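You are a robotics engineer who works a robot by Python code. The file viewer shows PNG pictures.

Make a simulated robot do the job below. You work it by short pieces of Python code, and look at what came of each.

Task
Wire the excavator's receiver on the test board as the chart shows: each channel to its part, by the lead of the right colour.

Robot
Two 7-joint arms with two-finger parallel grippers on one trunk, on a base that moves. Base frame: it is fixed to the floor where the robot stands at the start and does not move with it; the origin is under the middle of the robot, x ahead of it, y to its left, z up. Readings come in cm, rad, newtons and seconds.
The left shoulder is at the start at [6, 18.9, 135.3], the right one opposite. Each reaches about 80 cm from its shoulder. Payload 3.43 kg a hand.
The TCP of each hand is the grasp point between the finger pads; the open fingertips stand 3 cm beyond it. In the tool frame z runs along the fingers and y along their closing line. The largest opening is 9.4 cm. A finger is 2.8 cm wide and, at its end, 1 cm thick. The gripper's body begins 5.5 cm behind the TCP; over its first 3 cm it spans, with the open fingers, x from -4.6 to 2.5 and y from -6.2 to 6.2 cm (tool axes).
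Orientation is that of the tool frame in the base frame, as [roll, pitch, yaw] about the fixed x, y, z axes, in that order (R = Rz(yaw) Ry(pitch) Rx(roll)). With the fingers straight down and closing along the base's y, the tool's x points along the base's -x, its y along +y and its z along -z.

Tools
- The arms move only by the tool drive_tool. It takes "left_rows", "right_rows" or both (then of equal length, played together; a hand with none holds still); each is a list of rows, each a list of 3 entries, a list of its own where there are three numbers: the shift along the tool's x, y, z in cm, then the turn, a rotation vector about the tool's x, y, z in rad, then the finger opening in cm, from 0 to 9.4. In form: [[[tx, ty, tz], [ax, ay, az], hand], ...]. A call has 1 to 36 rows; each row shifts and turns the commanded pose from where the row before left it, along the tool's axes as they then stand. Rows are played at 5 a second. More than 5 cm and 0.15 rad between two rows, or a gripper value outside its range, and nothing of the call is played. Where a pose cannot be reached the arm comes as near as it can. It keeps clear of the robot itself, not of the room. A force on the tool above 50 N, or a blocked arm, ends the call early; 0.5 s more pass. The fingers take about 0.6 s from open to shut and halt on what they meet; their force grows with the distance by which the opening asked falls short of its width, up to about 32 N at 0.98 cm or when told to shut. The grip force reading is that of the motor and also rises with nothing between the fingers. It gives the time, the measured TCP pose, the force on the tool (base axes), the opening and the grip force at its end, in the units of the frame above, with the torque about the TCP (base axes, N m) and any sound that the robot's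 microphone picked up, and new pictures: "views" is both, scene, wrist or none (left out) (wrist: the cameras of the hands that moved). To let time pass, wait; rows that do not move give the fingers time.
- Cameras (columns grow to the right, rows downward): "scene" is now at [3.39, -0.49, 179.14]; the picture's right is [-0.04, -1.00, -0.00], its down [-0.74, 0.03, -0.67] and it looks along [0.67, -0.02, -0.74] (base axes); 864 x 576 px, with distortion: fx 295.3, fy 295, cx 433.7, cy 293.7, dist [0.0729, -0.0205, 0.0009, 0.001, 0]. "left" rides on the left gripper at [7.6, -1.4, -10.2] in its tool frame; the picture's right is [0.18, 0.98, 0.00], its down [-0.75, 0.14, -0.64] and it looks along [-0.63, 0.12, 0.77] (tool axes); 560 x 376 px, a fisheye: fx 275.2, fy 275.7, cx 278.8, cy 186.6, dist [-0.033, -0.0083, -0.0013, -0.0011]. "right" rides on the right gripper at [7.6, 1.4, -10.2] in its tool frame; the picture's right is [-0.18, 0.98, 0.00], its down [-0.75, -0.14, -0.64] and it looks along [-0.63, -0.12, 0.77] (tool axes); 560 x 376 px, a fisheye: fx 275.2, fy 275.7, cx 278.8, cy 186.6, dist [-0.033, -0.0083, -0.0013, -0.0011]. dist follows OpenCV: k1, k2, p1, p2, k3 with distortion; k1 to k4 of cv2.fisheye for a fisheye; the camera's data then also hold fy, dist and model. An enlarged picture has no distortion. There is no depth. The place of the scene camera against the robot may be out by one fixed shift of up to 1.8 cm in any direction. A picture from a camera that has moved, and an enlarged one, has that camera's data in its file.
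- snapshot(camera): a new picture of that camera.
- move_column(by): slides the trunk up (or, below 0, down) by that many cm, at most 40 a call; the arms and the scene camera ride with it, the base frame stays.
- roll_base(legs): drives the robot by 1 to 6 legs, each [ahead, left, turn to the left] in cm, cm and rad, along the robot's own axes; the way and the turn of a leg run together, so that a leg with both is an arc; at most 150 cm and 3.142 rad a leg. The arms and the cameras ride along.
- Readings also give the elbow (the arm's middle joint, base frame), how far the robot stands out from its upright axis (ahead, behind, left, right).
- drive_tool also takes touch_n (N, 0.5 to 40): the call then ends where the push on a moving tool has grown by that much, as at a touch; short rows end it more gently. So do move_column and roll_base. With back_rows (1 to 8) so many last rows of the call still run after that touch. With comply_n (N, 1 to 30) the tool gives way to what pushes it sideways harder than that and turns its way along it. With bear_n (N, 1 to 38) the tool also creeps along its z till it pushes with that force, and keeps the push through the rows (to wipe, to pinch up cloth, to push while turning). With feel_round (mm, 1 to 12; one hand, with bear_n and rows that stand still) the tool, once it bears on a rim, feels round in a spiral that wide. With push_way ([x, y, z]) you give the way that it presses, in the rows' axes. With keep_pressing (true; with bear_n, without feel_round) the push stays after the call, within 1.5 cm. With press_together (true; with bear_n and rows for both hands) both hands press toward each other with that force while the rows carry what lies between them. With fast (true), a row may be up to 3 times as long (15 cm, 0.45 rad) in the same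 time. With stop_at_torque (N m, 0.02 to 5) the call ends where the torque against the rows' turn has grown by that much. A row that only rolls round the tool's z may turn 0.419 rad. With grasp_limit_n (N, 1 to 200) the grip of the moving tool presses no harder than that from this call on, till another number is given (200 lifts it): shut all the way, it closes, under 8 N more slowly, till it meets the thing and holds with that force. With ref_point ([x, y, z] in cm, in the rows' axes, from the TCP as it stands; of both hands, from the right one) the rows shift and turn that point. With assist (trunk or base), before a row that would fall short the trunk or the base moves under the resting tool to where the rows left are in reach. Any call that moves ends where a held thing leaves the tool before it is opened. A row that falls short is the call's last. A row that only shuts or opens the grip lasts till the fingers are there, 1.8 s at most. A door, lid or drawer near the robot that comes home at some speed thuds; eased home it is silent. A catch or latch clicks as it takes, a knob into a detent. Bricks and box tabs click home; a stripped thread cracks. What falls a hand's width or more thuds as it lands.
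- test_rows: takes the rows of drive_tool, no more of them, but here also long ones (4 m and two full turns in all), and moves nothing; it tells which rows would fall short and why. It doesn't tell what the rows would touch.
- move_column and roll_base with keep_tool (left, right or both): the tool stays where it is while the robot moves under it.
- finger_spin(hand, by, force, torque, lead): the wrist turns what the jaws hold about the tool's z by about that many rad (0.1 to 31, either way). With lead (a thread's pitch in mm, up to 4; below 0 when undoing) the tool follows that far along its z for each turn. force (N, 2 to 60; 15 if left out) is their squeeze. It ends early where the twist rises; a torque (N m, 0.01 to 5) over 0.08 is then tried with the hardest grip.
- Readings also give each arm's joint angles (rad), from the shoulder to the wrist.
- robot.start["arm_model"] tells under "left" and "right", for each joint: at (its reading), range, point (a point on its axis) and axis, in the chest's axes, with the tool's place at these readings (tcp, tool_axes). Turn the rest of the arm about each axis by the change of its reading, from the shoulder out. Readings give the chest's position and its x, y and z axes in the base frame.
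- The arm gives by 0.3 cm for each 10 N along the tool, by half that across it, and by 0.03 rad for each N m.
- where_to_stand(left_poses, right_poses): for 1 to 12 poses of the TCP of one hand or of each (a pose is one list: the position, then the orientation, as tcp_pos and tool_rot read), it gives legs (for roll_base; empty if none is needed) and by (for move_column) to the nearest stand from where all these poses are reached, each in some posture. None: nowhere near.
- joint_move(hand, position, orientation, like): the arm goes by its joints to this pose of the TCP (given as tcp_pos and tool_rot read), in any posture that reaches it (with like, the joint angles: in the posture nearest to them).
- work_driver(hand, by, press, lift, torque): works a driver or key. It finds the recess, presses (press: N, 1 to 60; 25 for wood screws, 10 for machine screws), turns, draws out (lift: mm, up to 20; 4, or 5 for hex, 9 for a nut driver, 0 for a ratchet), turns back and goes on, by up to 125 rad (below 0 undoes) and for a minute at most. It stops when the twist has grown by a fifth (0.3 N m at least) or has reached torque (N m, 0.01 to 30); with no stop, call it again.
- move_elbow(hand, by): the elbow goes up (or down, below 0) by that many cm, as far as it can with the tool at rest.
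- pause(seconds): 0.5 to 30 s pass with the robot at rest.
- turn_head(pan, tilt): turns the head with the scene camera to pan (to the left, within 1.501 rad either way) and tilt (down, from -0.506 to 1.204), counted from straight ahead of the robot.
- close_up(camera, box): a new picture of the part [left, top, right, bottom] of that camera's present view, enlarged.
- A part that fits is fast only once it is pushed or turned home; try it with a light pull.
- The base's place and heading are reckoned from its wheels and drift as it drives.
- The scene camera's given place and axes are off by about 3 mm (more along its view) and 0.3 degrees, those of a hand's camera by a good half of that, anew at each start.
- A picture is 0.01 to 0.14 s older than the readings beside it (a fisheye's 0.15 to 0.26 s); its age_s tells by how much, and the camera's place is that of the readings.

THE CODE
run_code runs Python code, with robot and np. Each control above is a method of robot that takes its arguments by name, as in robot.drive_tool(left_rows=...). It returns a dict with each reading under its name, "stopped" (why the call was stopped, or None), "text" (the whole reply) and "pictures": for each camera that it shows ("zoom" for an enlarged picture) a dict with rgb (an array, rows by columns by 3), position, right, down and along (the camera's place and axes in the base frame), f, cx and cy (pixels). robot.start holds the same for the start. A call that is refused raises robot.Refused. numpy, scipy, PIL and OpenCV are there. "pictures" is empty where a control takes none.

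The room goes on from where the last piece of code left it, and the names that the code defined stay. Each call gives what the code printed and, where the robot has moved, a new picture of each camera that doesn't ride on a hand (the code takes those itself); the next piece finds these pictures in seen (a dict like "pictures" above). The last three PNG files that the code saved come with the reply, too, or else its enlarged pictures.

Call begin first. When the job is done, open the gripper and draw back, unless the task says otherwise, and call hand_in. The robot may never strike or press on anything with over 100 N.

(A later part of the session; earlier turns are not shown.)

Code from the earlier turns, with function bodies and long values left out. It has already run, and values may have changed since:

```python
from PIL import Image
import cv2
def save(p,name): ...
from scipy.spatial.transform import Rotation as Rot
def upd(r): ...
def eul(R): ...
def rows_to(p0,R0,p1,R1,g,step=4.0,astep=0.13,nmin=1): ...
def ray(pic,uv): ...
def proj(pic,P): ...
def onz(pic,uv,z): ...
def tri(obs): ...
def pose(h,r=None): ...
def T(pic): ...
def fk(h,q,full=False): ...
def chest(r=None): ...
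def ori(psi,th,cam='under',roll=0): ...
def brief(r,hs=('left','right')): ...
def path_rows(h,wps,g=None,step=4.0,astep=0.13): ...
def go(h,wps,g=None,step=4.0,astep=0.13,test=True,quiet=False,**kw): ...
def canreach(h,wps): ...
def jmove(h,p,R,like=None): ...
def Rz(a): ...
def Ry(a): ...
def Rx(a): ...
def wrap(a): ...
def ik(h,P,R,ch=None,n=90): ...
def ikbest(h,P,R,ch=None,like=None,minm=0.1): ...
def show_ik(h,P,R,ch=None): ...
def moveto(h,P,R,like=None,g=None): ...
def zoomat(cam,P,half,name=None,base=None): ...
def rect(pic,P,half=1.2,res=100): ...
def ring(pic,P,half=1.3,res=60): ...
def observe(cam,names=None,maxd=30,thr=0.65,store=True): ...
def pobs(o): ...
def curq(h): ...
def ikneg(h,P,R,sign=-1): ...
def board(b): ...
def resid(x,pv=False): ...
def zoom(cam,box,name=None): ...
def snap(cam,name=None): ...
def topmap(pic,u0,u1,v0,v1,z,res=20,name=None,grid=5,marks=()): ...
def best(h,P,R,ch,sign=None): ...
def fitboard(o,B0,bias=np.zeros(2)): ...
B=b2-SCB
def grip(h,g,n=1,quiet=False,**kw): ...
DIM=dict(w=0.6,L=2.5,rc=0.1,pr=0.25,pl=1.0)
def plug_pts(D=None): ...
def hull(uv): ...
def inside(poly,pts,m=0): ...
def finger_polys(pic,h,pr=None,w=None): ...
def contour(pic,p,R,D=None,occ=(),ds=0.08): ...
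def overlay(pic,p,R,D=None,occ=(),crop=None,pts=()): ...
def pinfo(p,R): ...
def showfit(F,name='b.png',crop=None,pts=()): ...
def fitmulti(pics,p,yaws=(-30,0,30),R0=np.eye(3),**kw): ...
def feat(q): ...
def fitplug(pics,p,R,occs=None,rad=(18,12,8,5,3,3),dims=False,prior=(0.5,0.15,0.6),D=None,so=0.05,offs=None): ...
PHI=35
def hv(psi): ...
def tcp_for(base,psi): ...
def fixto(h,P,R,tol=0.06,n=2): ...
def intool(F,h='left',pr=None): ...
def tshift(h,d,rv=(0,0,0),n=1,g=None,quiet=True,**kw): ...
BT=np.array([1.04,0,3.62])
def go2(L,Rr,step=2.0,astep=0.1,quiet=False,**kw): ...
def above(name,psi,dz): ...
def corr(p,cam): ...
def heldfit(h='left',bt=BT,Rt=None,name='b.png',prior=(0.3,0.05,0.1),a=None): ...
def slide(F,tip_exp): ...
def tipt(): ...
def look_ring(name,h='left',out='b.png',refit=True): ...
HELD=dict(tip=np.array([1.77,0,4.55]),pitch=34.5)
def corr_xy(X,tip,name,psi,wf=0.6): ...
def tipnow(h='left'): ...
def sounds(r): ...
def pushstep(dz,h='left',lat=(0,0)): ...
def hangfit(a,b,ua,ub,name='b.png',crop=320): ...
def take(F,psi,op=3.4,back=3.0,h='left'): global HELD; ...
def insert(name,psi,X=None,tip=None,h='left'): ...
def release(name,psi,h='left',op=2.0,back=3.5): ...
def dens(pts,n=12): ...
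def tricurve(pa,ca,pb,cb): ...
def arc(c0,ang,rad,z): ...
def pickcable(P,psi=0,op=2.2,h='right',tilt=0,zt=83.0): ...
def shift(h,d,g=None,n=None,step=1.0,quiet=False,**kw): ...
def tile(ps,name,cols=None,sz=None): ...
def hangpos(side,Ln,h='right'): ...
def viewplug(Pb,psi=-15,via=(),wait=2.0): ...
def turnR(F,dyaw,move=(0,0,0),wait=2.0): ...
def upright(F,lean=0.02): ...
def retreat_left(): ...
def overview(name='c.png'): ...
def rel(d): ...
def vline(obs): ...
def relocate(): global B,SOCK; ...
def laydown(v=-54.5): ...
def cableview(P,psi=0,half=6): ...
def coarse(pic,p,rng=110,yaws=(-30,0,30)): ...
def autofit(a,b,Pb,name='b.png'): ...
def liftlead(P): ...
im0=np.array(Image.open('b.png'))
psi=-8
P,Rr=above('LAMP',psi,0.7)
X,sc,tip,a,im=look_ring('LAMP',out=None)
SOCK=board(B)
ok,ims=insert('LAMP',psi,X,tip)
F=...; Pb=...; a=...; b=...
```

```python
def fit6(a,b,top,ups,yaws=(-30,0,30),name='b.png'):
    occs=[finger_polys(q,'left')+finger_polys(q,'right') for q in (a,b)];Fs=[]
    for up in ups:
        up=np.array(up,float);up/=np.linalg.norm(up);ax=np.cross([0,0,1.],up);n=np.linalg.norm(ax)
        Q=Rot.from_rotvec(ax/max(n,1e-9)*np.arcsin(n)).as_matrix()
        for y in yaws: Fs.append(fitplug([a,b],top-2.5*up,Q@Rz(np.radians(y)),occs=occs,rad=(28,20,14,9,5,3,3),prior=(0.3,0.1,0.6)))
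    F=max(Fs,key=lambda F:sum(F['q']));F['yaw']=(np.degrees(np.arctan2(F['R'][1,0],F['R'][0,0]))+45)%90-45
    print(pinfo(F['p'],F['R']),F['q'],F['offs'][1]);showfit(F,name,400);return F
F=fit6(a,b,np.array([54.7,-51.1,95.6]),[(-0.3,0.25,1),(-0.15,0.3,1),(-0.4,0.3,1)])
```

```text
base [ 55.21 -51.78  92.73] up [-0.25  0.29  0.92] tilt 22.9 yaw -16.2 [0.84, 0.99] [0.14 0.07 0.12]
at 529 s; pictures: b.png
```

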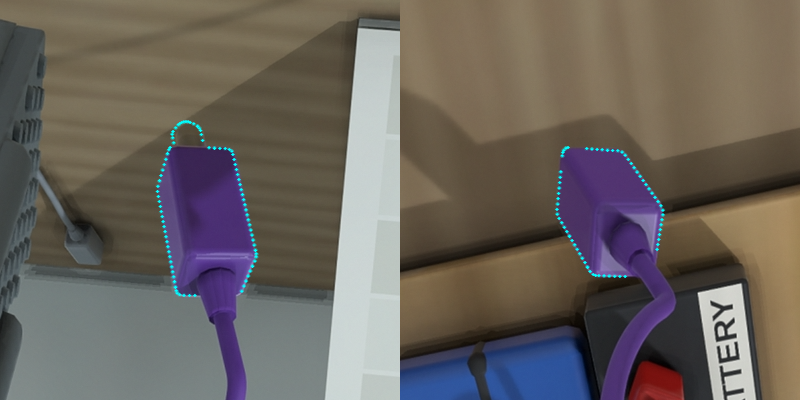

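```python
def take(F,psi,op=3.4,back=3.0,h='left',free=False):
    global HELD
    base=F['p']+F['offs'][1]*0.5 if len(F['offs'])>1 else F['p']
    if free:
        Rp=max([F['R']@Rz(k*np.pi/2) for k in range(4)],key=lambda R:R[:,0]@hv(psi))
    else: Rp=Rz(np.radians(psi))
    Pg=base+Rp@[-1.22,0,3.56];Rg=Rp@ori(0,PHI)
    go(h,[(Pg-back*Rp[:,0],Rg)],g=op,step=1.5,astep=0.1,quiet=True)
    go(h,[(Pg,Rg)],step=0.8,quiet=True,test=False);upd(robot.pause(seconds=0.6))
    a=zoomat(h,base+Rp[:,2],52);p,R=a['pose']
    F1=fitplug([a],base,F['R'],occs=[finger_polys(a,h,(p,R))],prior=(0.1,0.01,0.1))
    bt=R.T@(F1['p']-p);be=R.T@(base-p);c=R.T@(a['position']-p);d=(bt-c)/np.linalg.norm(bt-c)
    bs=c+d*((be-c)@d);print('pre-grasp mono',bt,'stereo',be,F1['q'])
    b2=0.5*(bt+bs) if F1['q'][0]>0.55 else be
    if np.linalg.norm(b2-BT)>1.0 or F1['q'][0]<0.35: showfit(F1);raise RuntimeError('plug not where expected')
    tshift(h,b2-BT,n=2,g=2.2)
    r=grip(h,0,n=2,quiet=True);r=upd(robot.pause(seconds=0.5));print('width',r[h+'_gripper_width'],'gf',r[h+'_gripper_force'])
    up=R.T@F['R'][:,2];pit=np.degrees(np.arctan2(-up[0],-up[2]));Rt=ori(0,pit).T
    F2=heldfit(h,BT,Rt,None,(0.05,0.02,0.05))
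    HELD=dict(tip=slide(F2,BT-Rt[:,2]*DIM['pl']),pitch=pit);print(HELD)
    tile([overlay(a,F1['p'],F1['R'],None,F1['occs'][0]),overlay(F2['pics'][0],F2['p'],F2['R'],None,F2['occs'][0])],'b.png',sz=400)
    if not 1.1<r[h+'_gripper_width']<1.32 or np.linalg.norm(HELD['tip']-[1.61,0,4.44])>0.4: raise RuntimeError('odd grasp')
    return np.array(Image.open('b.png'))
im0=take(F,-10,free=True)
r=go2(([47,-47,96],ori(-5,35)),([50,-45,107],None),quiet=True,touch_n=3)
r=grip('right',2.5,n=2,quiet=True)
r=go('right',[(pose('right')[0]+[0,0,5],None),([56,-58,114],ori(20,0))],step=2,quiet=True,touch_n=3)
psi=0;P,Rr=above('r9',psi,0.7)
r=go('left',[([42.5,-41,94],Rr),(P+[-3,0,3],Rr),(P+[-2.5,0,0.2],Rr),(P,Rr)],step=1.2,touch_n=3)
r=upd(robot.pause(seconds=0.6))
X,sc,tip,a,im=look_ring('r9',out=None)
tile([im0,im],'b.png',sz=400)
```

```text
pre-grasp mono [ 1.18 -0.06  3.59] stereo [1.12 0.03 3.56] [0.87]
width 1.21 gf 32.6
in tool base [ 1.02 -0.01  3.63] tip [ 1.55 -0.02  4.48] pitch 32.5 side 0.5 [0.77]
{'tip': array([ 1.57, -0.02,  4.43]), 'pitch': np.float64(34.96467126919242)}
t=555.8 stopped=None
 left p=[ 44.76 -36.78  88.53] z=[ 0.57  0.   -0.82] x=[-0.82 -0.   -0.57] F=[-0.42 -0.27  0.5 ] w=1.21 gf=32.0 q=[-0.87  0.94  0.91  1.44  0.75 -0.71  0.17]
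in tool base [ 1.02 -0.    3.62] tip [ 1.56 -0.01  4.47] pitch 32.6 side 0.3 [0.78]
ring [ 45.74 -36.71  83.45] score 0.87 ring-model [-0.16 -0.08  0.  ] tip [ 45.94 -36.77  84.07] ring-tip [-0.21  0.06 -0.62]
at 556 s; pictures: scene, b.png
```

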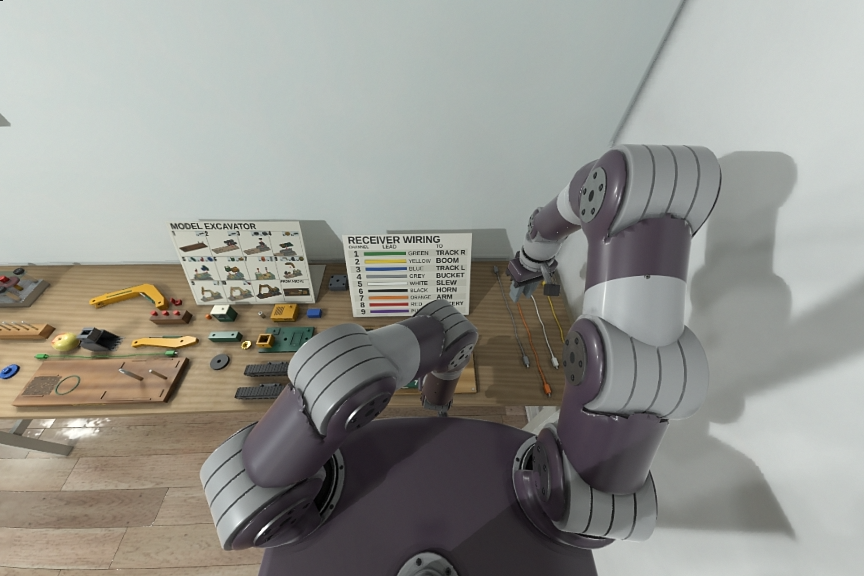

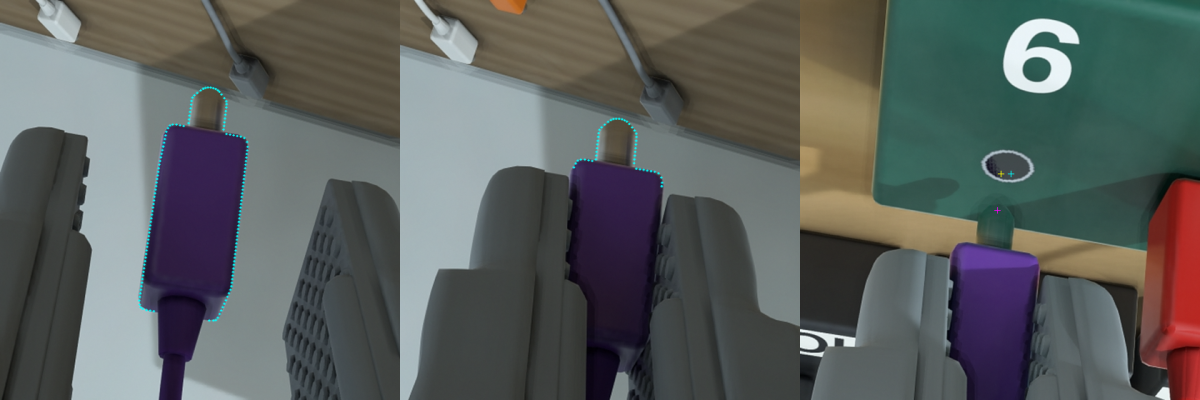

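```python
ok,ims=insert('r9',psi,X,tip)
if ok:
    a=release('r9',psi,back=4);retreat_left()
    b=zoomat('left',[51,-32,90],90);tile(ims+[a,b],'b.png',sz=360);s=overview()
```

```text
ring [ 45.83 -36.71  83.45] score 0.88 ring-model [-0.07 -0.09  0.  ] tip [ 45.83 -36.76  84.05] ring-tip [-0.    0.05 -0.61]
  tip [ 45.73 -36.74  83.26] F [0.54 0.05 4.04] w 1.2 []
  tip [ 45.66 -36.7   83.01] F [0.77 0.21 6.21] w 1.2 []
  tip [ 45.67 -36.71  82.92] F [0.42 2.93 8.89] w 1.2 []
  tip [ 45.86 -36.67  82.67] F [0.26 1.77 6.65] w 1.2 ['heard: snap']
  tip [ 45.75 -36.75  82.6 ] F [-1.89  0.11  7.77] w 1.2 []
  tip [ 45.76 -36.75  82.61] F [-1.81  1.08 12.19] w 1.2 []
  tip [ 45.76 -36.75  82.6 ] F [ 0.09  1.48 21.02] w 1.2 []
ring [ 45.78 -36.69  83.45] score 0.23 ring-model [-0.12 -0.06  0.  ] tip [ 45.75 -36.7   82.55] ring-tip [0.03 0.02 0.9 ]
depth 0.90 HOME
at 585 s; pictures: scene, b.png, c.png
```

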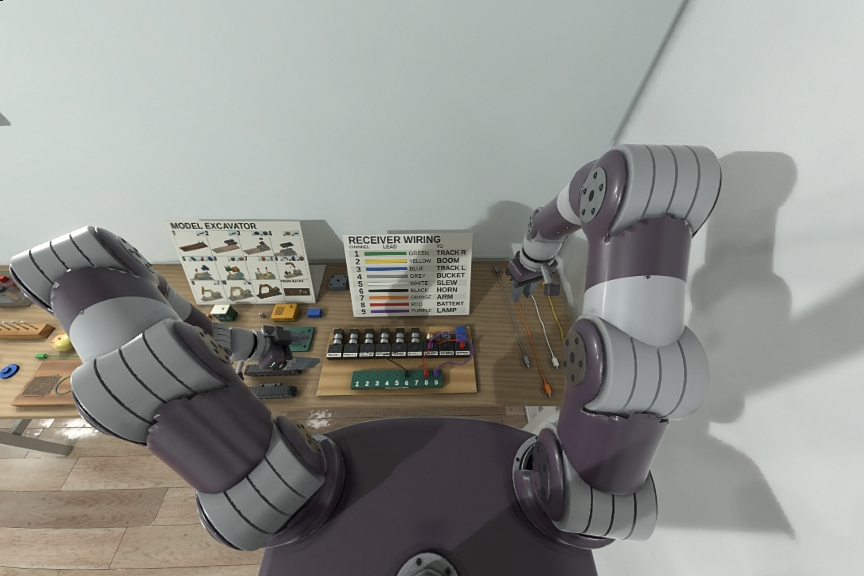

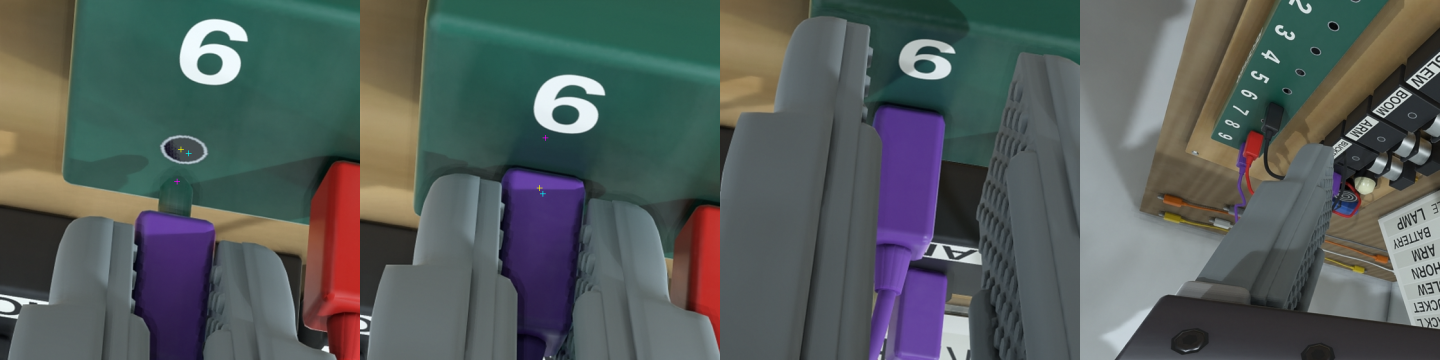

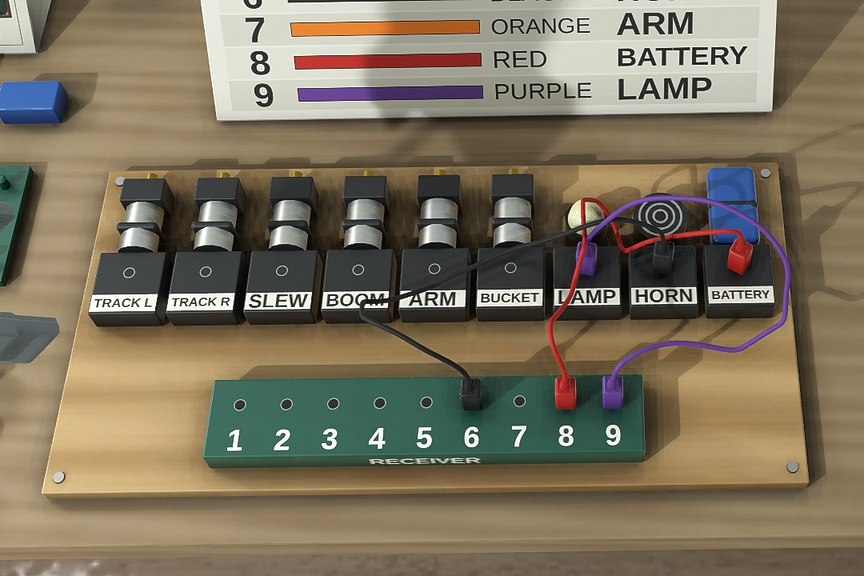

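```python
B[0]-=0.06;B[1]-=0.07;SOCK=board(B)
def liftlead(P):
    go('right',[([P[0]+3,P[1],100],None),([P[0]+1,P[1],116.5],None)],step=1.5,touch_n=3,quiet=True)
    dz=134-chest()[0][2]
    if abs(dz)>1: upd(robot.move_column(by=dz))
    go('right',[([55,-55,125],ori(90,0))],step=1.2,astep=0.08,quiet=True)
def presentB():
    Pb=hangpos(-1,24.2)
    a,b=viewplug(Pb,-20,via=[([44,-25,106],ori(-35,35)),([45,-40,105],ori(-25,35))])
    return autofit(a,b,Pb),a,b
r=upd(robot.move_column(by=-5))
r=go('right',[([63,-65,96],ori(0,0))],quiet=True)
a0,b0=pickcable([63,-65.1],0,op=2.6)
tile([a0,b0],'a.png',sz=300)
liftlead([63,-64])
F,a,b=presentB()
```

```text
['stopped in row 6 (right hand): the force on the tool changed by as muc']
touch z 82.98 width 0.20
width 0.20
NOT MOVED: right hand would fall short: row 18, 19, 20, 21 (row 18: joint 6 at its end (1 is at the shoulder); short by 0.4 cm and 0.0 rad; the last pose is in reach with the trunk moved by 5.0 cm; with assist the robot looks for a place from which the rows are in reach)
Traceback (most recent call last):
  File "code81", line 16, in <module>
    liftlead([63,-64])
    ~~~~~~~~^^^^^^^^^^
  File "code81", line 4, in liftlead
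    go('right',[([P[0]+3,P[1],100],None),([P[0]+1,P[1],116.5],None)],step=1.5,touch_n=3,quiet=True)
    ~~^^^^^^^^^^^^^^^^^^^^^^^^^^^^^^^^^^^^^^^^^^^^^^^^^^^^^^^^^^^^^^^^^^^^^^^^^^^^^^^^^^^^^^^^^^^^^
  File "code11", line 33, in go
    print('NOT MOVED:',t); raise RuntimeError('reach')
                           ^^^^^^^^^^^^^^^^^^^^^^^^^^^
RuntimeError: reach
at 596 s; pictures: scene, a.png
```

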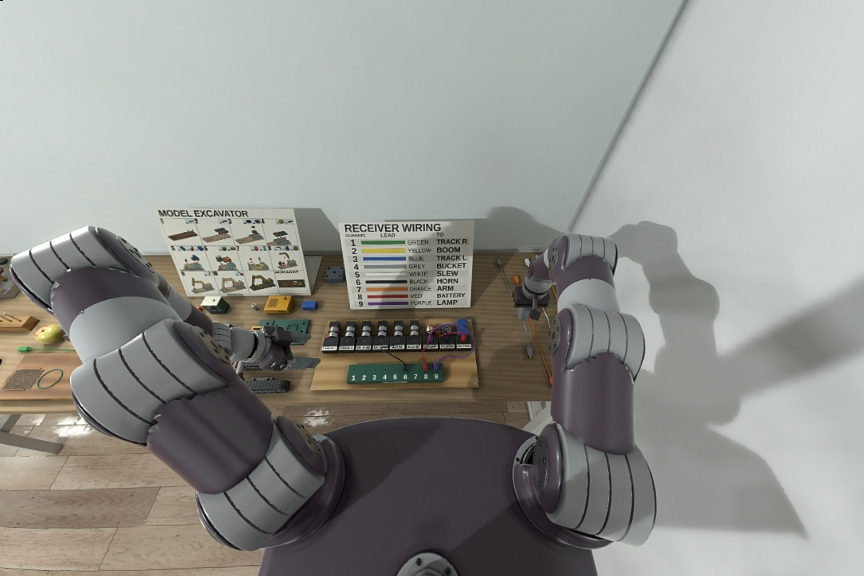

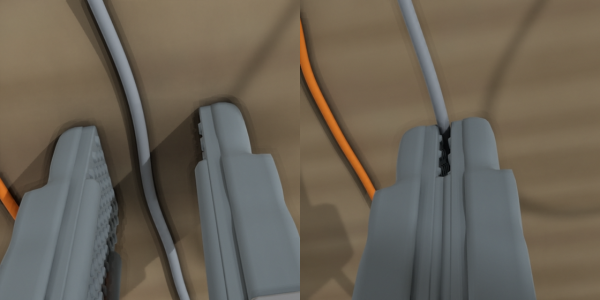

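```python
def liftlead(P):
    dz=134-chest()[0][2]
    if abs(dz)>1: upd(robot.move_column(by=dz,touch_n=4))
    go('right',[([P[0]+2,P[1],102],ori(0,4)),([P[0],P[1],117],ori(0,6))],step=1.5,touch_n=3,quiet=True)
    go('right',[([55,-55,125],ori(90,0))],step=1.2,astep=0.08,quiet=True)
liftlead([63,-64])
F,a,b=presentB()
```

```text
t=620.6 stopped=None
 left p=[ 48.33 -49.17  99.97] z=[ 0.54 -0.19 -0.82] x=[-0.77  0.28 -0.57] F=[0.24 1.19 0.7 ] w=6.00 gf=0.0 q=[-0.93  0.84  0.6   1.54  0.76 -0.48 -0.2 ]
tri [ 54.79 -51.76  97.43] [0.073, 0.073] | base [ 54.75 -51.82  94.89] up [ 0.01 -0.    1.  ] tilt 0.6 yaw 11.4 [0.73, 0.69] [0.07 0.12 0.06]
at 623 s; pictures: scene, b.png
```

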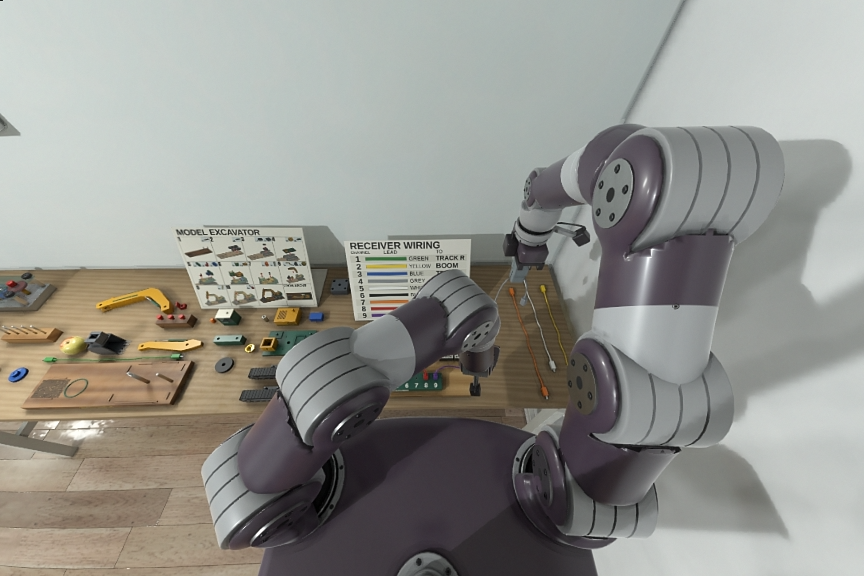

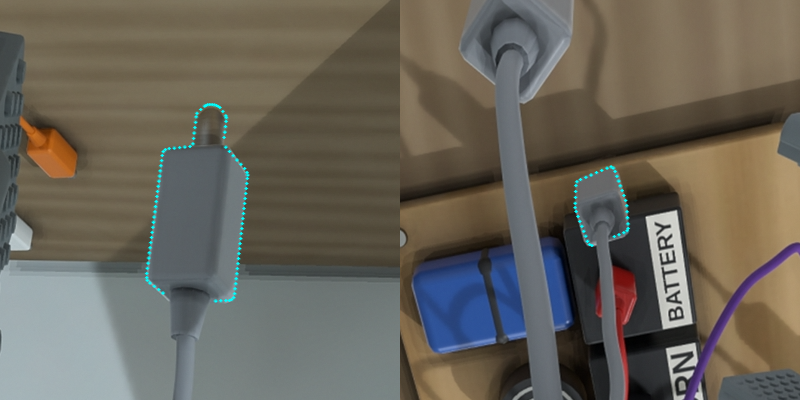

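```python
def topart(name,psi,rd=(1,-8.5),rz=110.5,front=4.5,side=0):
    P,Rr=above(name,psi,0.7);Sx=SOCK[name];Rp=np.array([Sx[0]+rd[0],Sx[1]+rd[1],rz])
    go2((P+[-front,side,12.5],Rr),(Rp+[-3,0,12],None),quiet=True,touch_n=4)
    go2((P+[-front,side,0.3],Rr),(Rp+[-1,0,0.3],None),step=1.2,quiet=True,touch_n=3)
    go2((P,Rr),(Rp,None),step=0.7,touch_n=3,quiet=True)
    upd(robot.pause(seconds=0.6))
    X,sc,tip,a,im=look_ring(name,out=None)
    return X,sc,tip,im
im0=take(upright(F,0.01),7)
psi=-5
X,sc,tip,im=topart('BUCKET',psi,front=5)
b=zoomat('right',SOCK['BUCKET']+[-3,0,3],90)
tile([im0,im,b],'b.png',sz=360)
```

```text
pre-grasp mono [ 1.08 -0.13  3.73] stereo [ 1.03 -0.01  3.81] [0.81]
width 1.19 gf 32.2
in tool base [1.08 0.01 3.62] tip [1.62 0.01 4.47] pitch 32.6 side -0.0 [0.92]
{'tip': array([1.62, 0.01, 4.44]), 'pitch': np.float64(34.90238441958629)}
in tool base [ 1.13 -0.02  3.65] tip [1.68 0.02 4.49] pitch 33.4 side -2.2 [0.48]
ring [ 55.25 -29.87  83.45] score 0.92 ring-model [ 0.06 -0.03  0.  ] tip [ 55.14 -30.05  84.45] ring-tip [ 0.11  0.18 -1.  ]
at 648 s; pictures: scene, b.png
```

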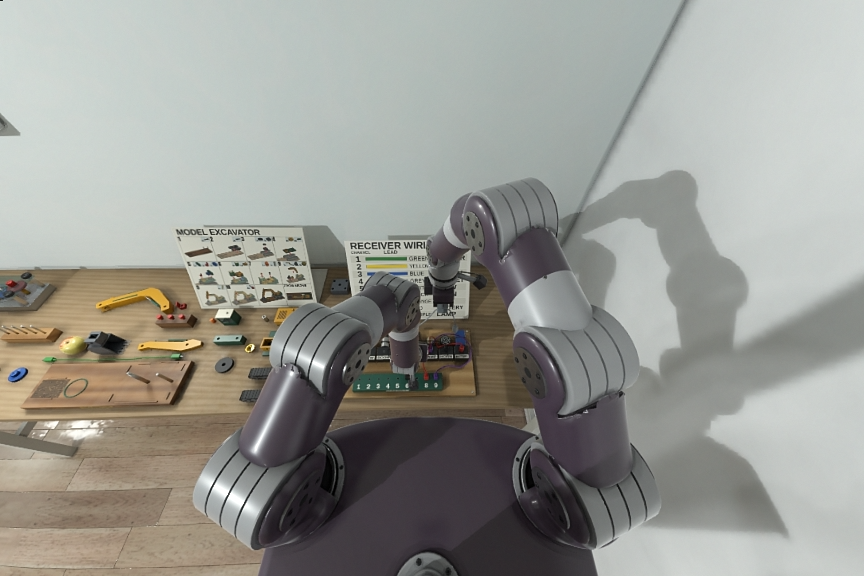

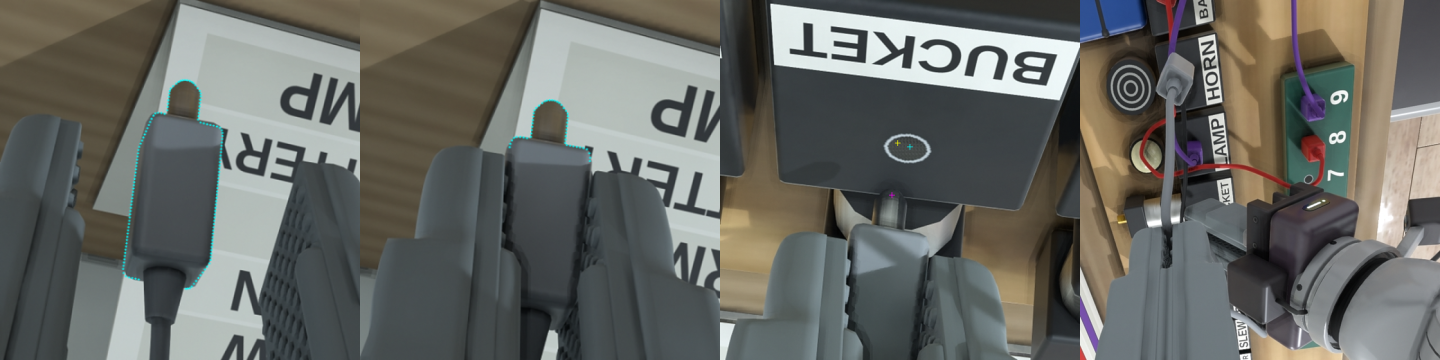

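```python
def presentA(name,Ln=7.4,head=50,rd=(2,-3),rz=112,vpsi=-10):
    Sx=SOCK[name]
    go('left',[(pose('left')[0]+[-2,0,3],None),(pose('left')[0]+[-3.5,0,11],None)],step=1.2,touch_n=3,quiet=True)
    go('right',[([Sx[0]+rd[0],Sx[1]+rd[1],rz],ori(head,0))],step=0.8,astep=0.07,touch_n=2.5,quiet=True)
    Pb=hangpos(1,Ln)
    a,b=viewplug(Pb,vpsi,wait=1.5)
    return autofit(a,b,Pb),a,b
ok,ims=insert('BUCKET',psi,X,tip)
if ok:
    a=release('BUCKET',psi);tile(ims+[a],'a.png',sz=330)
    F,a,b=presentA('BUCKET')
```

```text
ring [ 55.13 -29.84  83.45] score 0.90 ring-model [-0.06 -0.01  0.  ] tip [ 55.24 -29.84  83.9 ] ring-tip [-0.11 -0.   -0.45]
  tip [ 55.13 -29.76  83.39] F [2.38 0.57 1.84] w 1.19 []
  tip [ 55.14 -29.79  83.18] F [1.1  0.58 4.09] w 1.19 []
  tip [ 55.27 -29.79  83.03] F [0.6  0.49 6.69] w 1.19 []
  tip [ 55.36 -29.73  82.75] F [-1.17  0.08  6.64] w 1.19 []
  tip [ 55.23 -29.8   82.59] F [0.13 0.6  7.21] w 1.19 ['heard: snap']
  tip [ 55.08 -29.81  82.56] F [-0.38 -1.1   9.13] w 1.19 []
  tip [ 55.08 -29.82  82.55] F [-1.52 -0.15 17.24] w 1.19 []
ring [ 55.07 -29.58  83.45] score 0.29 ring-model [-0.12  0.25  0.  ] tip [ 55.15 -29.86  82.47] ring-tip [-0.08  0.28  0.98]
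depth 0.98 HOME
t=671.3 stopped=None
 left p=[ 47.79 -34.53 103.78] z=[ 0.56 -0.1  -0.82] x=[-0.81  0.14 -0.57] F=[ 0.06 -0.13  0.  ] w=5.97 gf=0.1 q=[-0.67  0.52  0.83  1.86  0.47 -0.66  0.05]
tri [ 54.46 -35.87 100.88] [0.007, 0.007] | base [ 54.27 -35.82  98.51] up [0.07 0.04 1.  ] tilt 4.5 yaw 9.2 [0.78, 0.55] [ 0.14 -0.04  0.11]
at 673 s; pictures: scene, a.png, b.png
```

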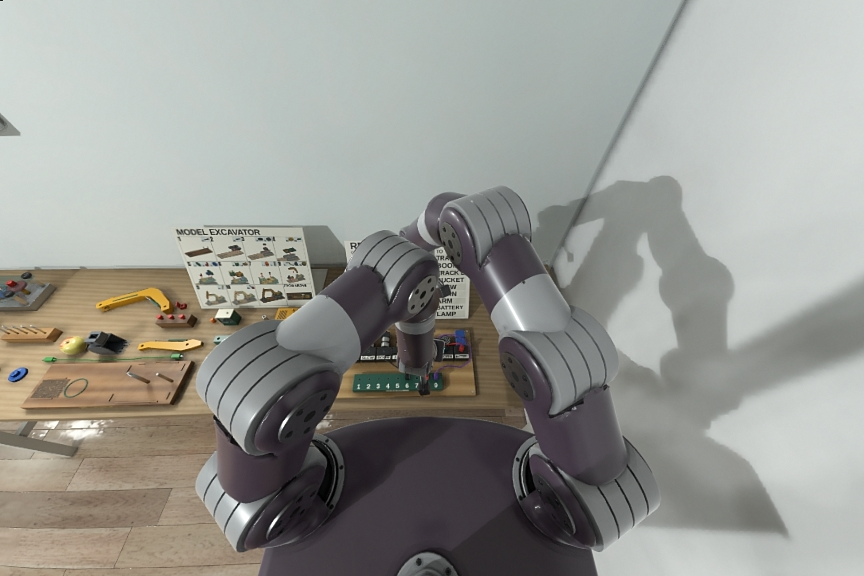

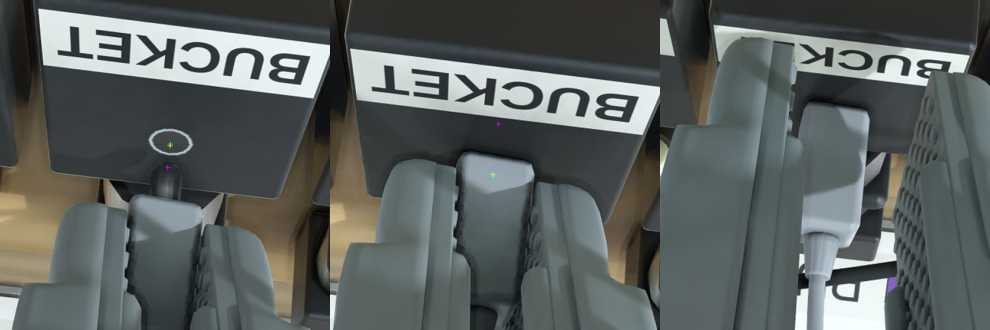

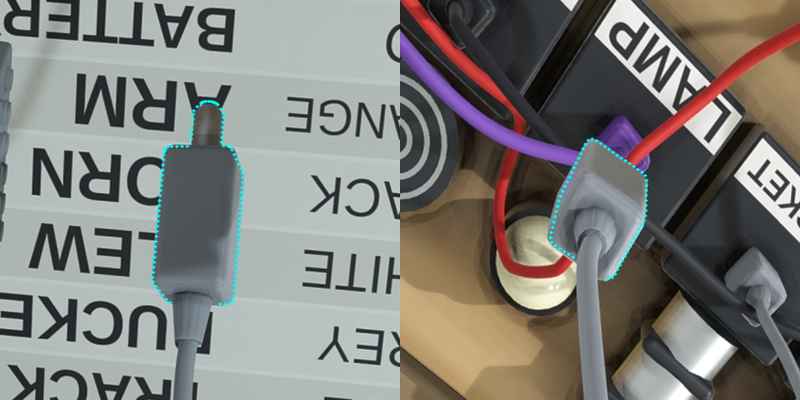

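```python
def torec(name,psi=0):
    pl,Rl=pose('left');pr,Rr0=pose('right');d=np.array([-3,0,-1.5])
    go2((pl+d,None),(pr+d,None),quiet=True,touch_n=3)
    grip('right',2.5,n=2,quiet=True)
    p=pose('right')[0]
    go('right',[(p+[1,0,5],None),([57,min(p[1]-12,-45),118],ori(20,0)),([56,-56,116],ori(0,0))],step=2,quiet=True,touch_n=3)
    P,Rr=above(name,psi,0.7)
    go('left',[(P+[-1,0,11],Rr),(P+[-3,0,4],Rr),(P+[-2.8,0,0.2],Rr),(P,Rr)],step=1.0,touch_n=3,quiet=True)
    upd(robot.pause(seconds=0.6))
    X,sc,tip,a,im=look_ring(name,out=None)
    return X,sc,tip,im
def finish(name,psi=0,pre=None):
    X,sc,tip,im=torec(name,psi)
    if sc<0.75: save({'rgb':im},'b.png');print('ring not clear');return False
    ok,ims=insert(name,psi,X,tip)
    if ok:
        a=release(name,psi,back=4);retreat_left()
        tile(([pre] if pre is not None else [])+ims+[a],'b.png',sz=300);overview()
    return ok
im0=take(F,5,free=True)
finish('r4',0,im0)
```

```text
pre-grasp mono [ 1.04 -0.19  3.74] stereo [ 0.99 -0.12  3.77] [0.7]
width 1.19 gf 32.1
in tool base [1.1  0.02 3.67] tip [1.62 0.02 4.52] pitch 31.3 side 0.4 [0.86]
{'tip': array([1.65, 0.01, 4.45]), 'pitch': np.float64(35.04118606758029)}
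in tool base [1.1  0.   3.65] tip [ 1.63 -0.    4.49] pitch 32.1 side 0.2 [0.85]
ring [ 45.67 -21.66  83.45] score 0.91 ring-model [-0.07  0.04  0.  ] tip [ 45.45 -21.83  84.23] ring-tip [ 0.22  0.17 -0.78]
ring [ 45.78 -21.69  83.45] score 0.89 ring-model [0.04 0.01 0.  ] tip [ 45.87 -21.67  83.93] ring-tip [-0.08 -0.01 -0.49]
  tip [ 45.61 -21.73  83.23] F [-2.09 -2.36  3.32] w 1.19 []
  tip [ 45.67 -21.55  83.07] F [-2.13 -2.1   5.63] w 1.19 []
  tip [ 45.59 -21.61  83.07] F [-1.02 -1.2   8.6 ] w 1.19 []
  tip [ 45.69 -21.61  82.52] F [-0.2   1.78  6.76] w 1.19 ['heard: snap']
  tip [ 45.61 -21.6   82.56] F [-2.33 -1.22  8.67] w 1.19 []
  tip [ 45.61 -21.6   82.56] F [-0.87  2.56 15.41] w 1.19 []
  tip [ 45.62 -21.6   82.56] F [-1.53  1.23 21.99] w 1.19 []
ring [ 45.7  -21.34  83.45] score 0.24 ring-model [-0.04  0.36  0.  ] tip [ 45.67 -21.65  82.57] ring-tip [0.03 0.31 0.88]
depth 0.88 HOME
at 731 s; pictures: scene, b.png, c.png
```

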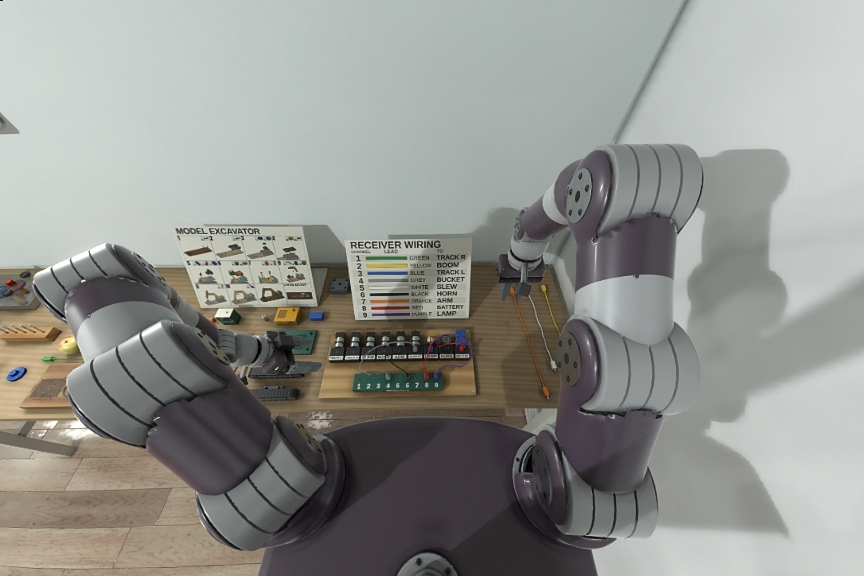

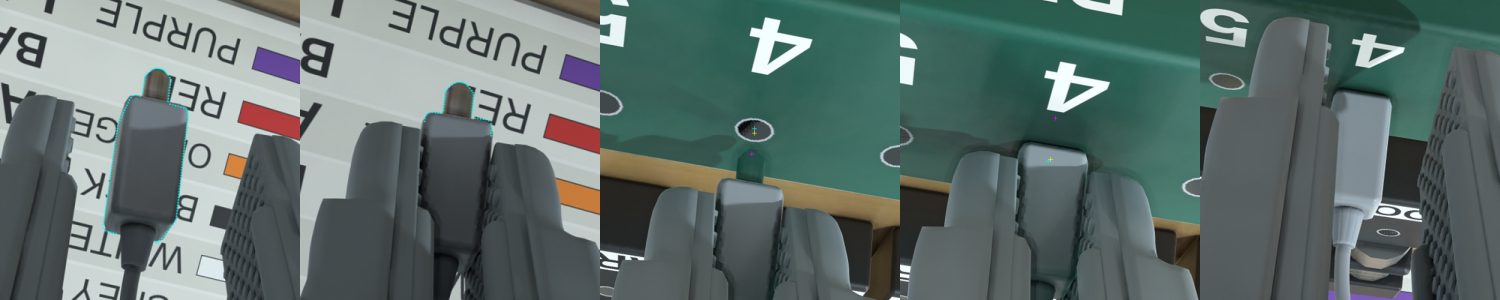

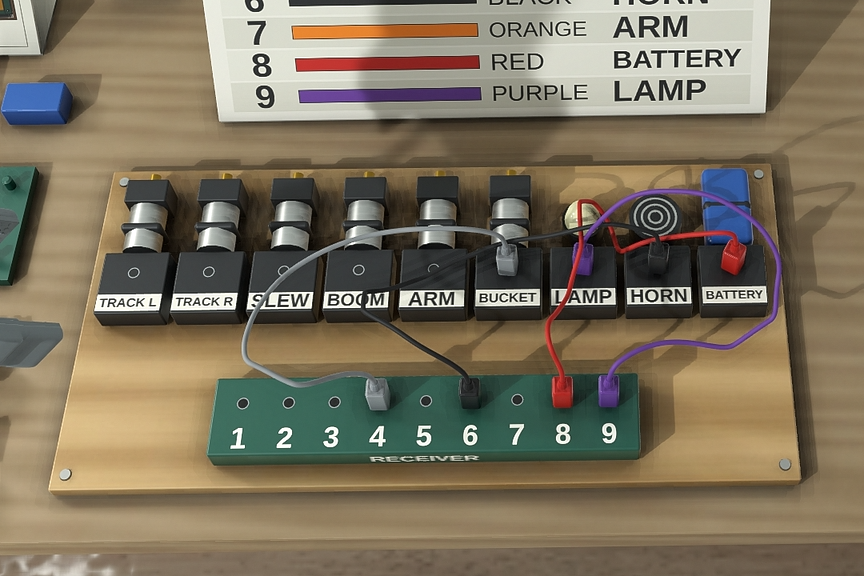

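```python
r=go('right',[([54,-69,98],ori(0,0))],quiet=True)
a0,b0=pickcable([54.1,-69.8],0,op=2.6)
tile([a0,b0],'a.png',sz=260)
liftlead([55,-67])
F,a,b=presentB()
```

```text
['stopped in row 9 (right hand): the force on the tool changed by as muc']
touch z 83.00 width 0.18
width 0.18
t=763.6 stopped=None
 left p=[ 48.51 -49.15  99.87] z=[ 0.54 -0.2  -0.82] x=[-0.77  0.28 -0.57] F=[0.84 0.53 0.2 ] w=6.00 gf=0.0 q=[-0.92  0.74  0.79  1.4   0.82 -0.44 -0.28]
tri [ 55.21 -51.85  97.49] [0.017, 0.017] | base [ 55.12 -51.88  94.97] up [-0.    0.04  1.  ] tilt 2.3 yaw 43.4 [0.89, 0.87] [0.07 0.   0.02]
at 766 s; pictures: scene, a.png, b.png
```

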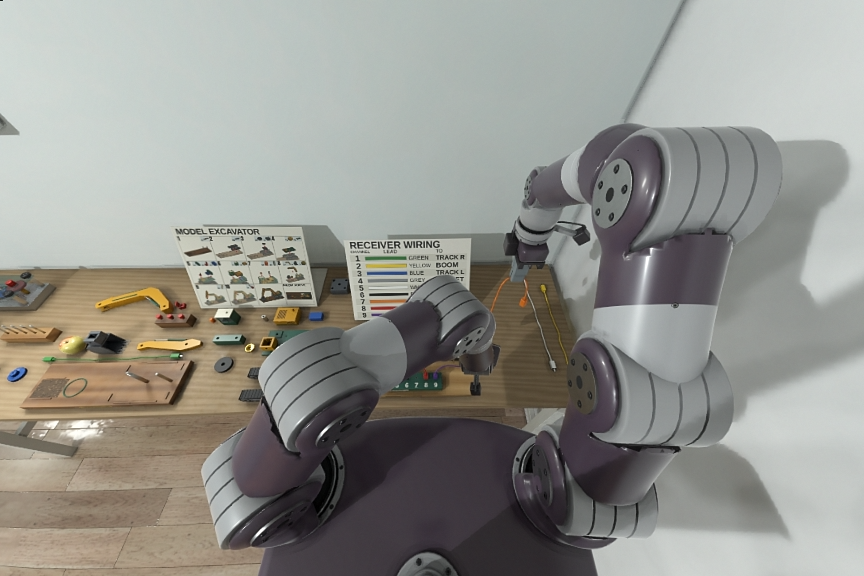

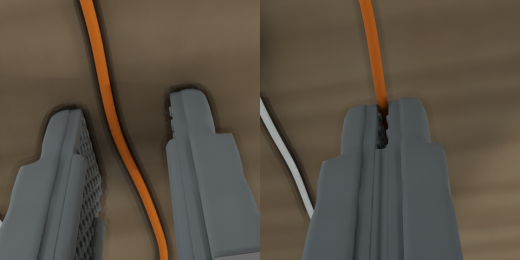

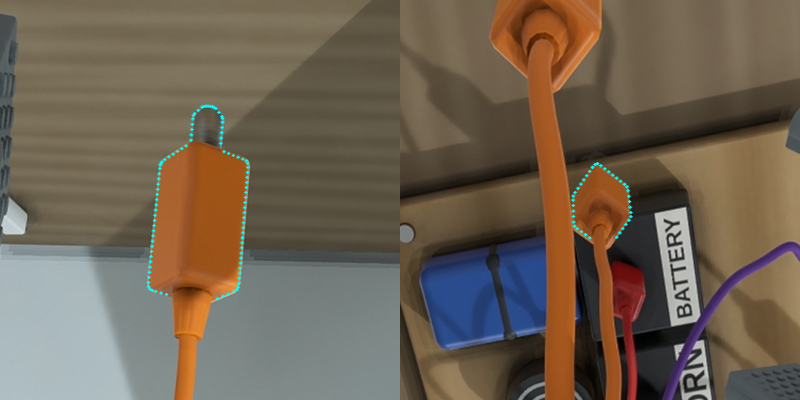

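```python
im0=take(upright(F,0.02),-44)
psi=-5
X,sc,tip,im=topart('ARM',psi,front=4.5)
b=zoomat('right',SOCK['ARM']+[-3,0,3],90)
tile([im0,im,b],'b.png',sz=360)
```

```text
pre-grasp mono [1.08 0.08 3.5 ] stereo [1.09 0.2  3.47] [0.65]
width 1.19 gf 32.4
in tool base [ 1.02 -0.02  3.62] tip [ 1.55 -0.03  4.47] pitch 31.6 side 0.6 [0.94]
{'tip': array([ 1.57, -0.04,  4.41]), 'pitch': np.float64(35.863532679422946)}
in tool base [ 1.04 -0.    3.62] tip [ 1.6  -0.02  4.45] pitch 34.0 side 0.6 [0.41]
ring [ 55.16 -24.67  83.45] score 0.91 ring-model [-0.   -0.03  0.  ] tip [ 55.21 -24.75  84.28] ring-tip [-0.05  0.08 -0.83]
at 792 s; pictures: scene, b.png
```

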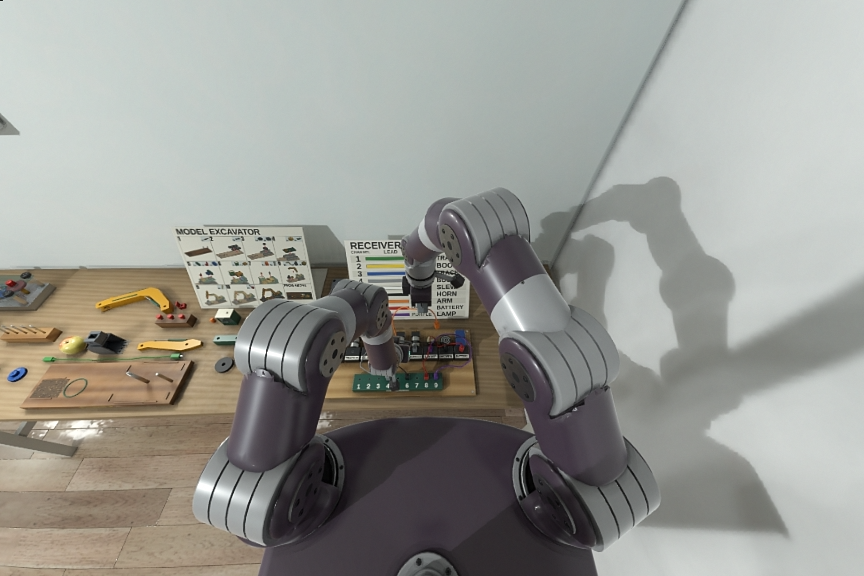

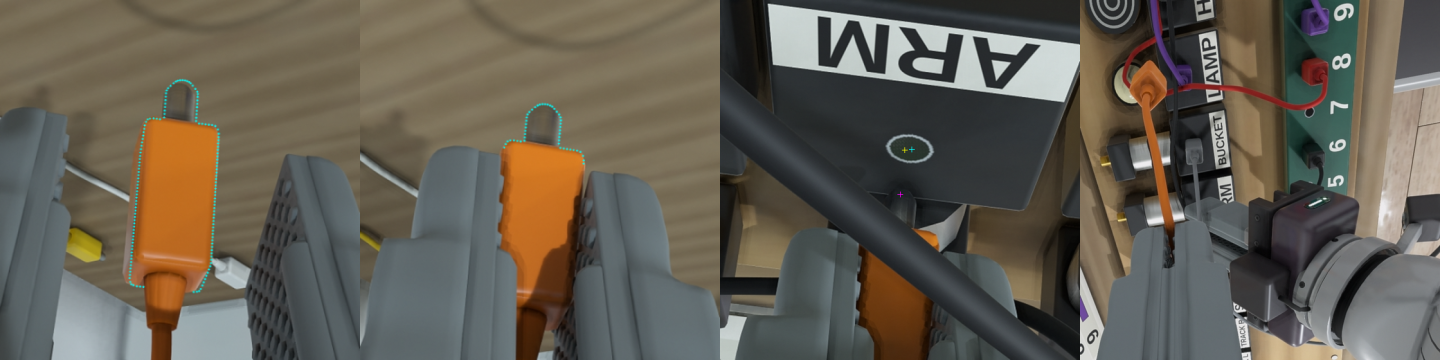

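```python
ok,ims=insert('ARM',psi,X,tip)
if ok:
    a=release('ARM',psi,back=3.2);tile(ims+[a],'a.png',sz=300)
    F,a,b=presentA('ARM')
```

```text
ring [ 55.1  -24.58  83.45] score 0.88 ring-model [-0.06  0.05  0.  ] tip [ 55.17 -24.59  83.88] ring-tip [-0.07  0.01 -0.43]
  tip [ 55.01 -24.61  83.32] F [-2.37  1.16  2.23] w 1.18 []
  tip [ 55.23 -24.65  83.2 ] F [-2.61 -0.28  3.67] w 1.18 []
  tip [ 55.05 -24.65  83.11] F [-1.64 -0.18  6.23] w 1.18 []
  tip [ 55.01 -24.64  82.88] F [-1.27  0.27  8.78] w 1.18 []
  tip [ 55.02 -24.66  82.66] F [-1.08  0.23  7.09] w 1.18 ['heard: snap']
  tip [ 55.06 -24.68  82.63] F [-0.85  0.    8.22] w 1.18 []
  tip [ 55.06 -24.68  82.62] F [-0.48  0.8  13.24] w 1.18 []
  tip [ 55.06 -24.68  82.62] F [-1.3   1.67 19.63] w 1.18 []
ring [ 55.8  -24.61  83.45] score 0.19 ring-model [0.64 0.02 0.  ] tip [ 55.04 -24.67  82.64] ring-tip [0.76 0.06 0.8 ]
depth 0.80 HOME
t=818.4 stopped=None
 left p=[ 47.92 -28.97 103.74] z=[ 0.57 -0.1  -0.82] x=[-0.8   0.14 -0.58] F=[ 0.61  0.2  -0.3 ] w=5.98 gf=0.0 q=[-0.49  0.25  1.2   1.72  0.32 -0.64  0.01]
tri [ 54.65 -30.53 100.63] [0.01, 0.01] | base [ 54.5  -30.55  98.11] up [0.05 0.03 1.  ] tilt 3.4 yaw 2.3 [0.76, 0.56] [0.07 0.04 0.12]
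at 820 s; pictures: scene, a.png, b.png
```

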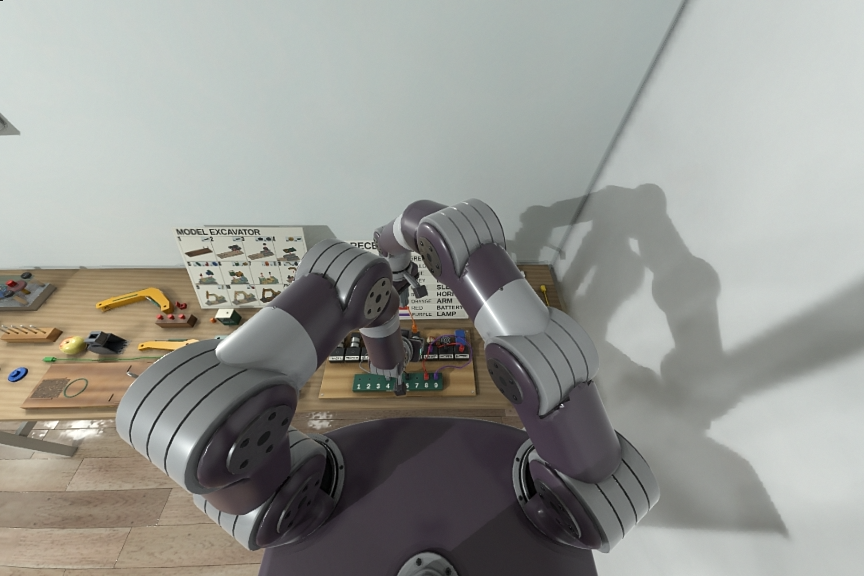

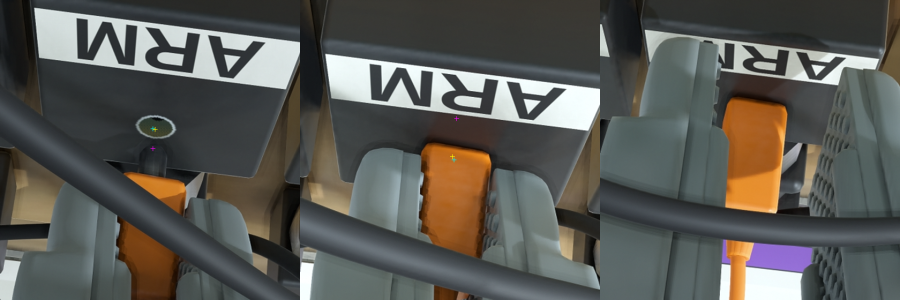

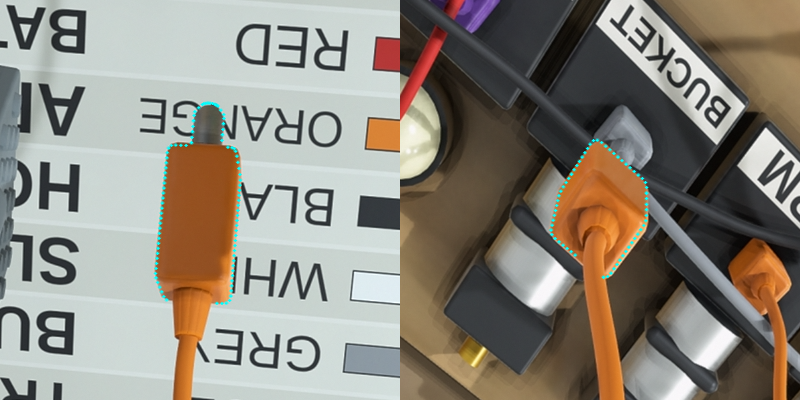

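```python
def finish(name,psi=0,pre=None,op=1.8):
    X,sc,tip,im=torec(name,psi)
    if sc<0.75: save({'rgb':im},'b.png');print('ring not clear');return False
    ok,ims=insert(name,psi,X,tip)
    if ok:
        a=release(name,psi,op=op,back=4);retreat_left()
        tile(([pre] if pre is not None else [])+ims+[a],'b.png',sz=300);overview()
    return ok
im0=take(F,2,free=True)
finish('r7',0,im0)
```

```text
pre-grasp mono [ 1.1  -0.04  3.66] stereo [ 1.1  -0.02  3.53] [0.77]
width 1.21 gf 32.2
in tool base [ 1.04 -0.01  3.63] tip [ 1.56 -0.02  4.48] pitch 31.6 side 0.6 [0.94]
{'tip': array([ 1.58, -0.03,  4.43]), 'pitch': np.float64(35.16783833253062)}
in tool base [1.04 0.01 3.63] tip [1.56 0.   4.48] pitch 31.6 side 0.2 [0.87]
ring [ 45.76 -30.75  83.45] score 0.91 ring-model [-0.03 -0.06  0.  ] tip [ 45.74 -30.8   84.26] ring-tip [ 0.03  0.04 -0.81]
ring [ 45.82 -30.63  83.45] score 0.78 ring-model [0.02 0.07 0.  ] tip [ 45.68 -30.57  83.84] ring-tip [ 0.13 -0.06 -0.39]
  tip [ 45.77 -30.77  83.25] F [-2.92 -2.21  2.55] w 1.2 []
  tip [ 45.75 -30.59  83.21] F [-2.44 -1.75  3.74] w 1.2 []
  tip [ 45.78 -30.73  83.08] F [-0.69 -0.66  6.05] w 1.2 []
  tip [ 45.79 -30.64  82.86] F [-2.24 -0.28  8.79] w 1.2 []
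  tip [ 45.79 -30.68  82.64] F [-0.31 -0.63  6.3 ] w 1.2 ['heard: snap']
  tip [ 45.79 -30.61  82.49] F [-0.43 -0.24  9.39] w 1.2 []
  tip [ 45.79 -30.62  82.49] F [-0.48  0.96 15.81] w 1.2 []
  tip [ 45.8  -30.62  82.49] F [-0.41  2.24 22.1 ] w 1.2 []
ring [ 45.69 -30.65  83.45] score 0.18 ring-model [-0.11  0.04  0.  ] tip [ 45.85 -30.64  82.47] ring-tip [-0.16 -0.01  0.97]
depth 0.97 HOME
at 882 s; pictures: scene, b.png, c.png
```

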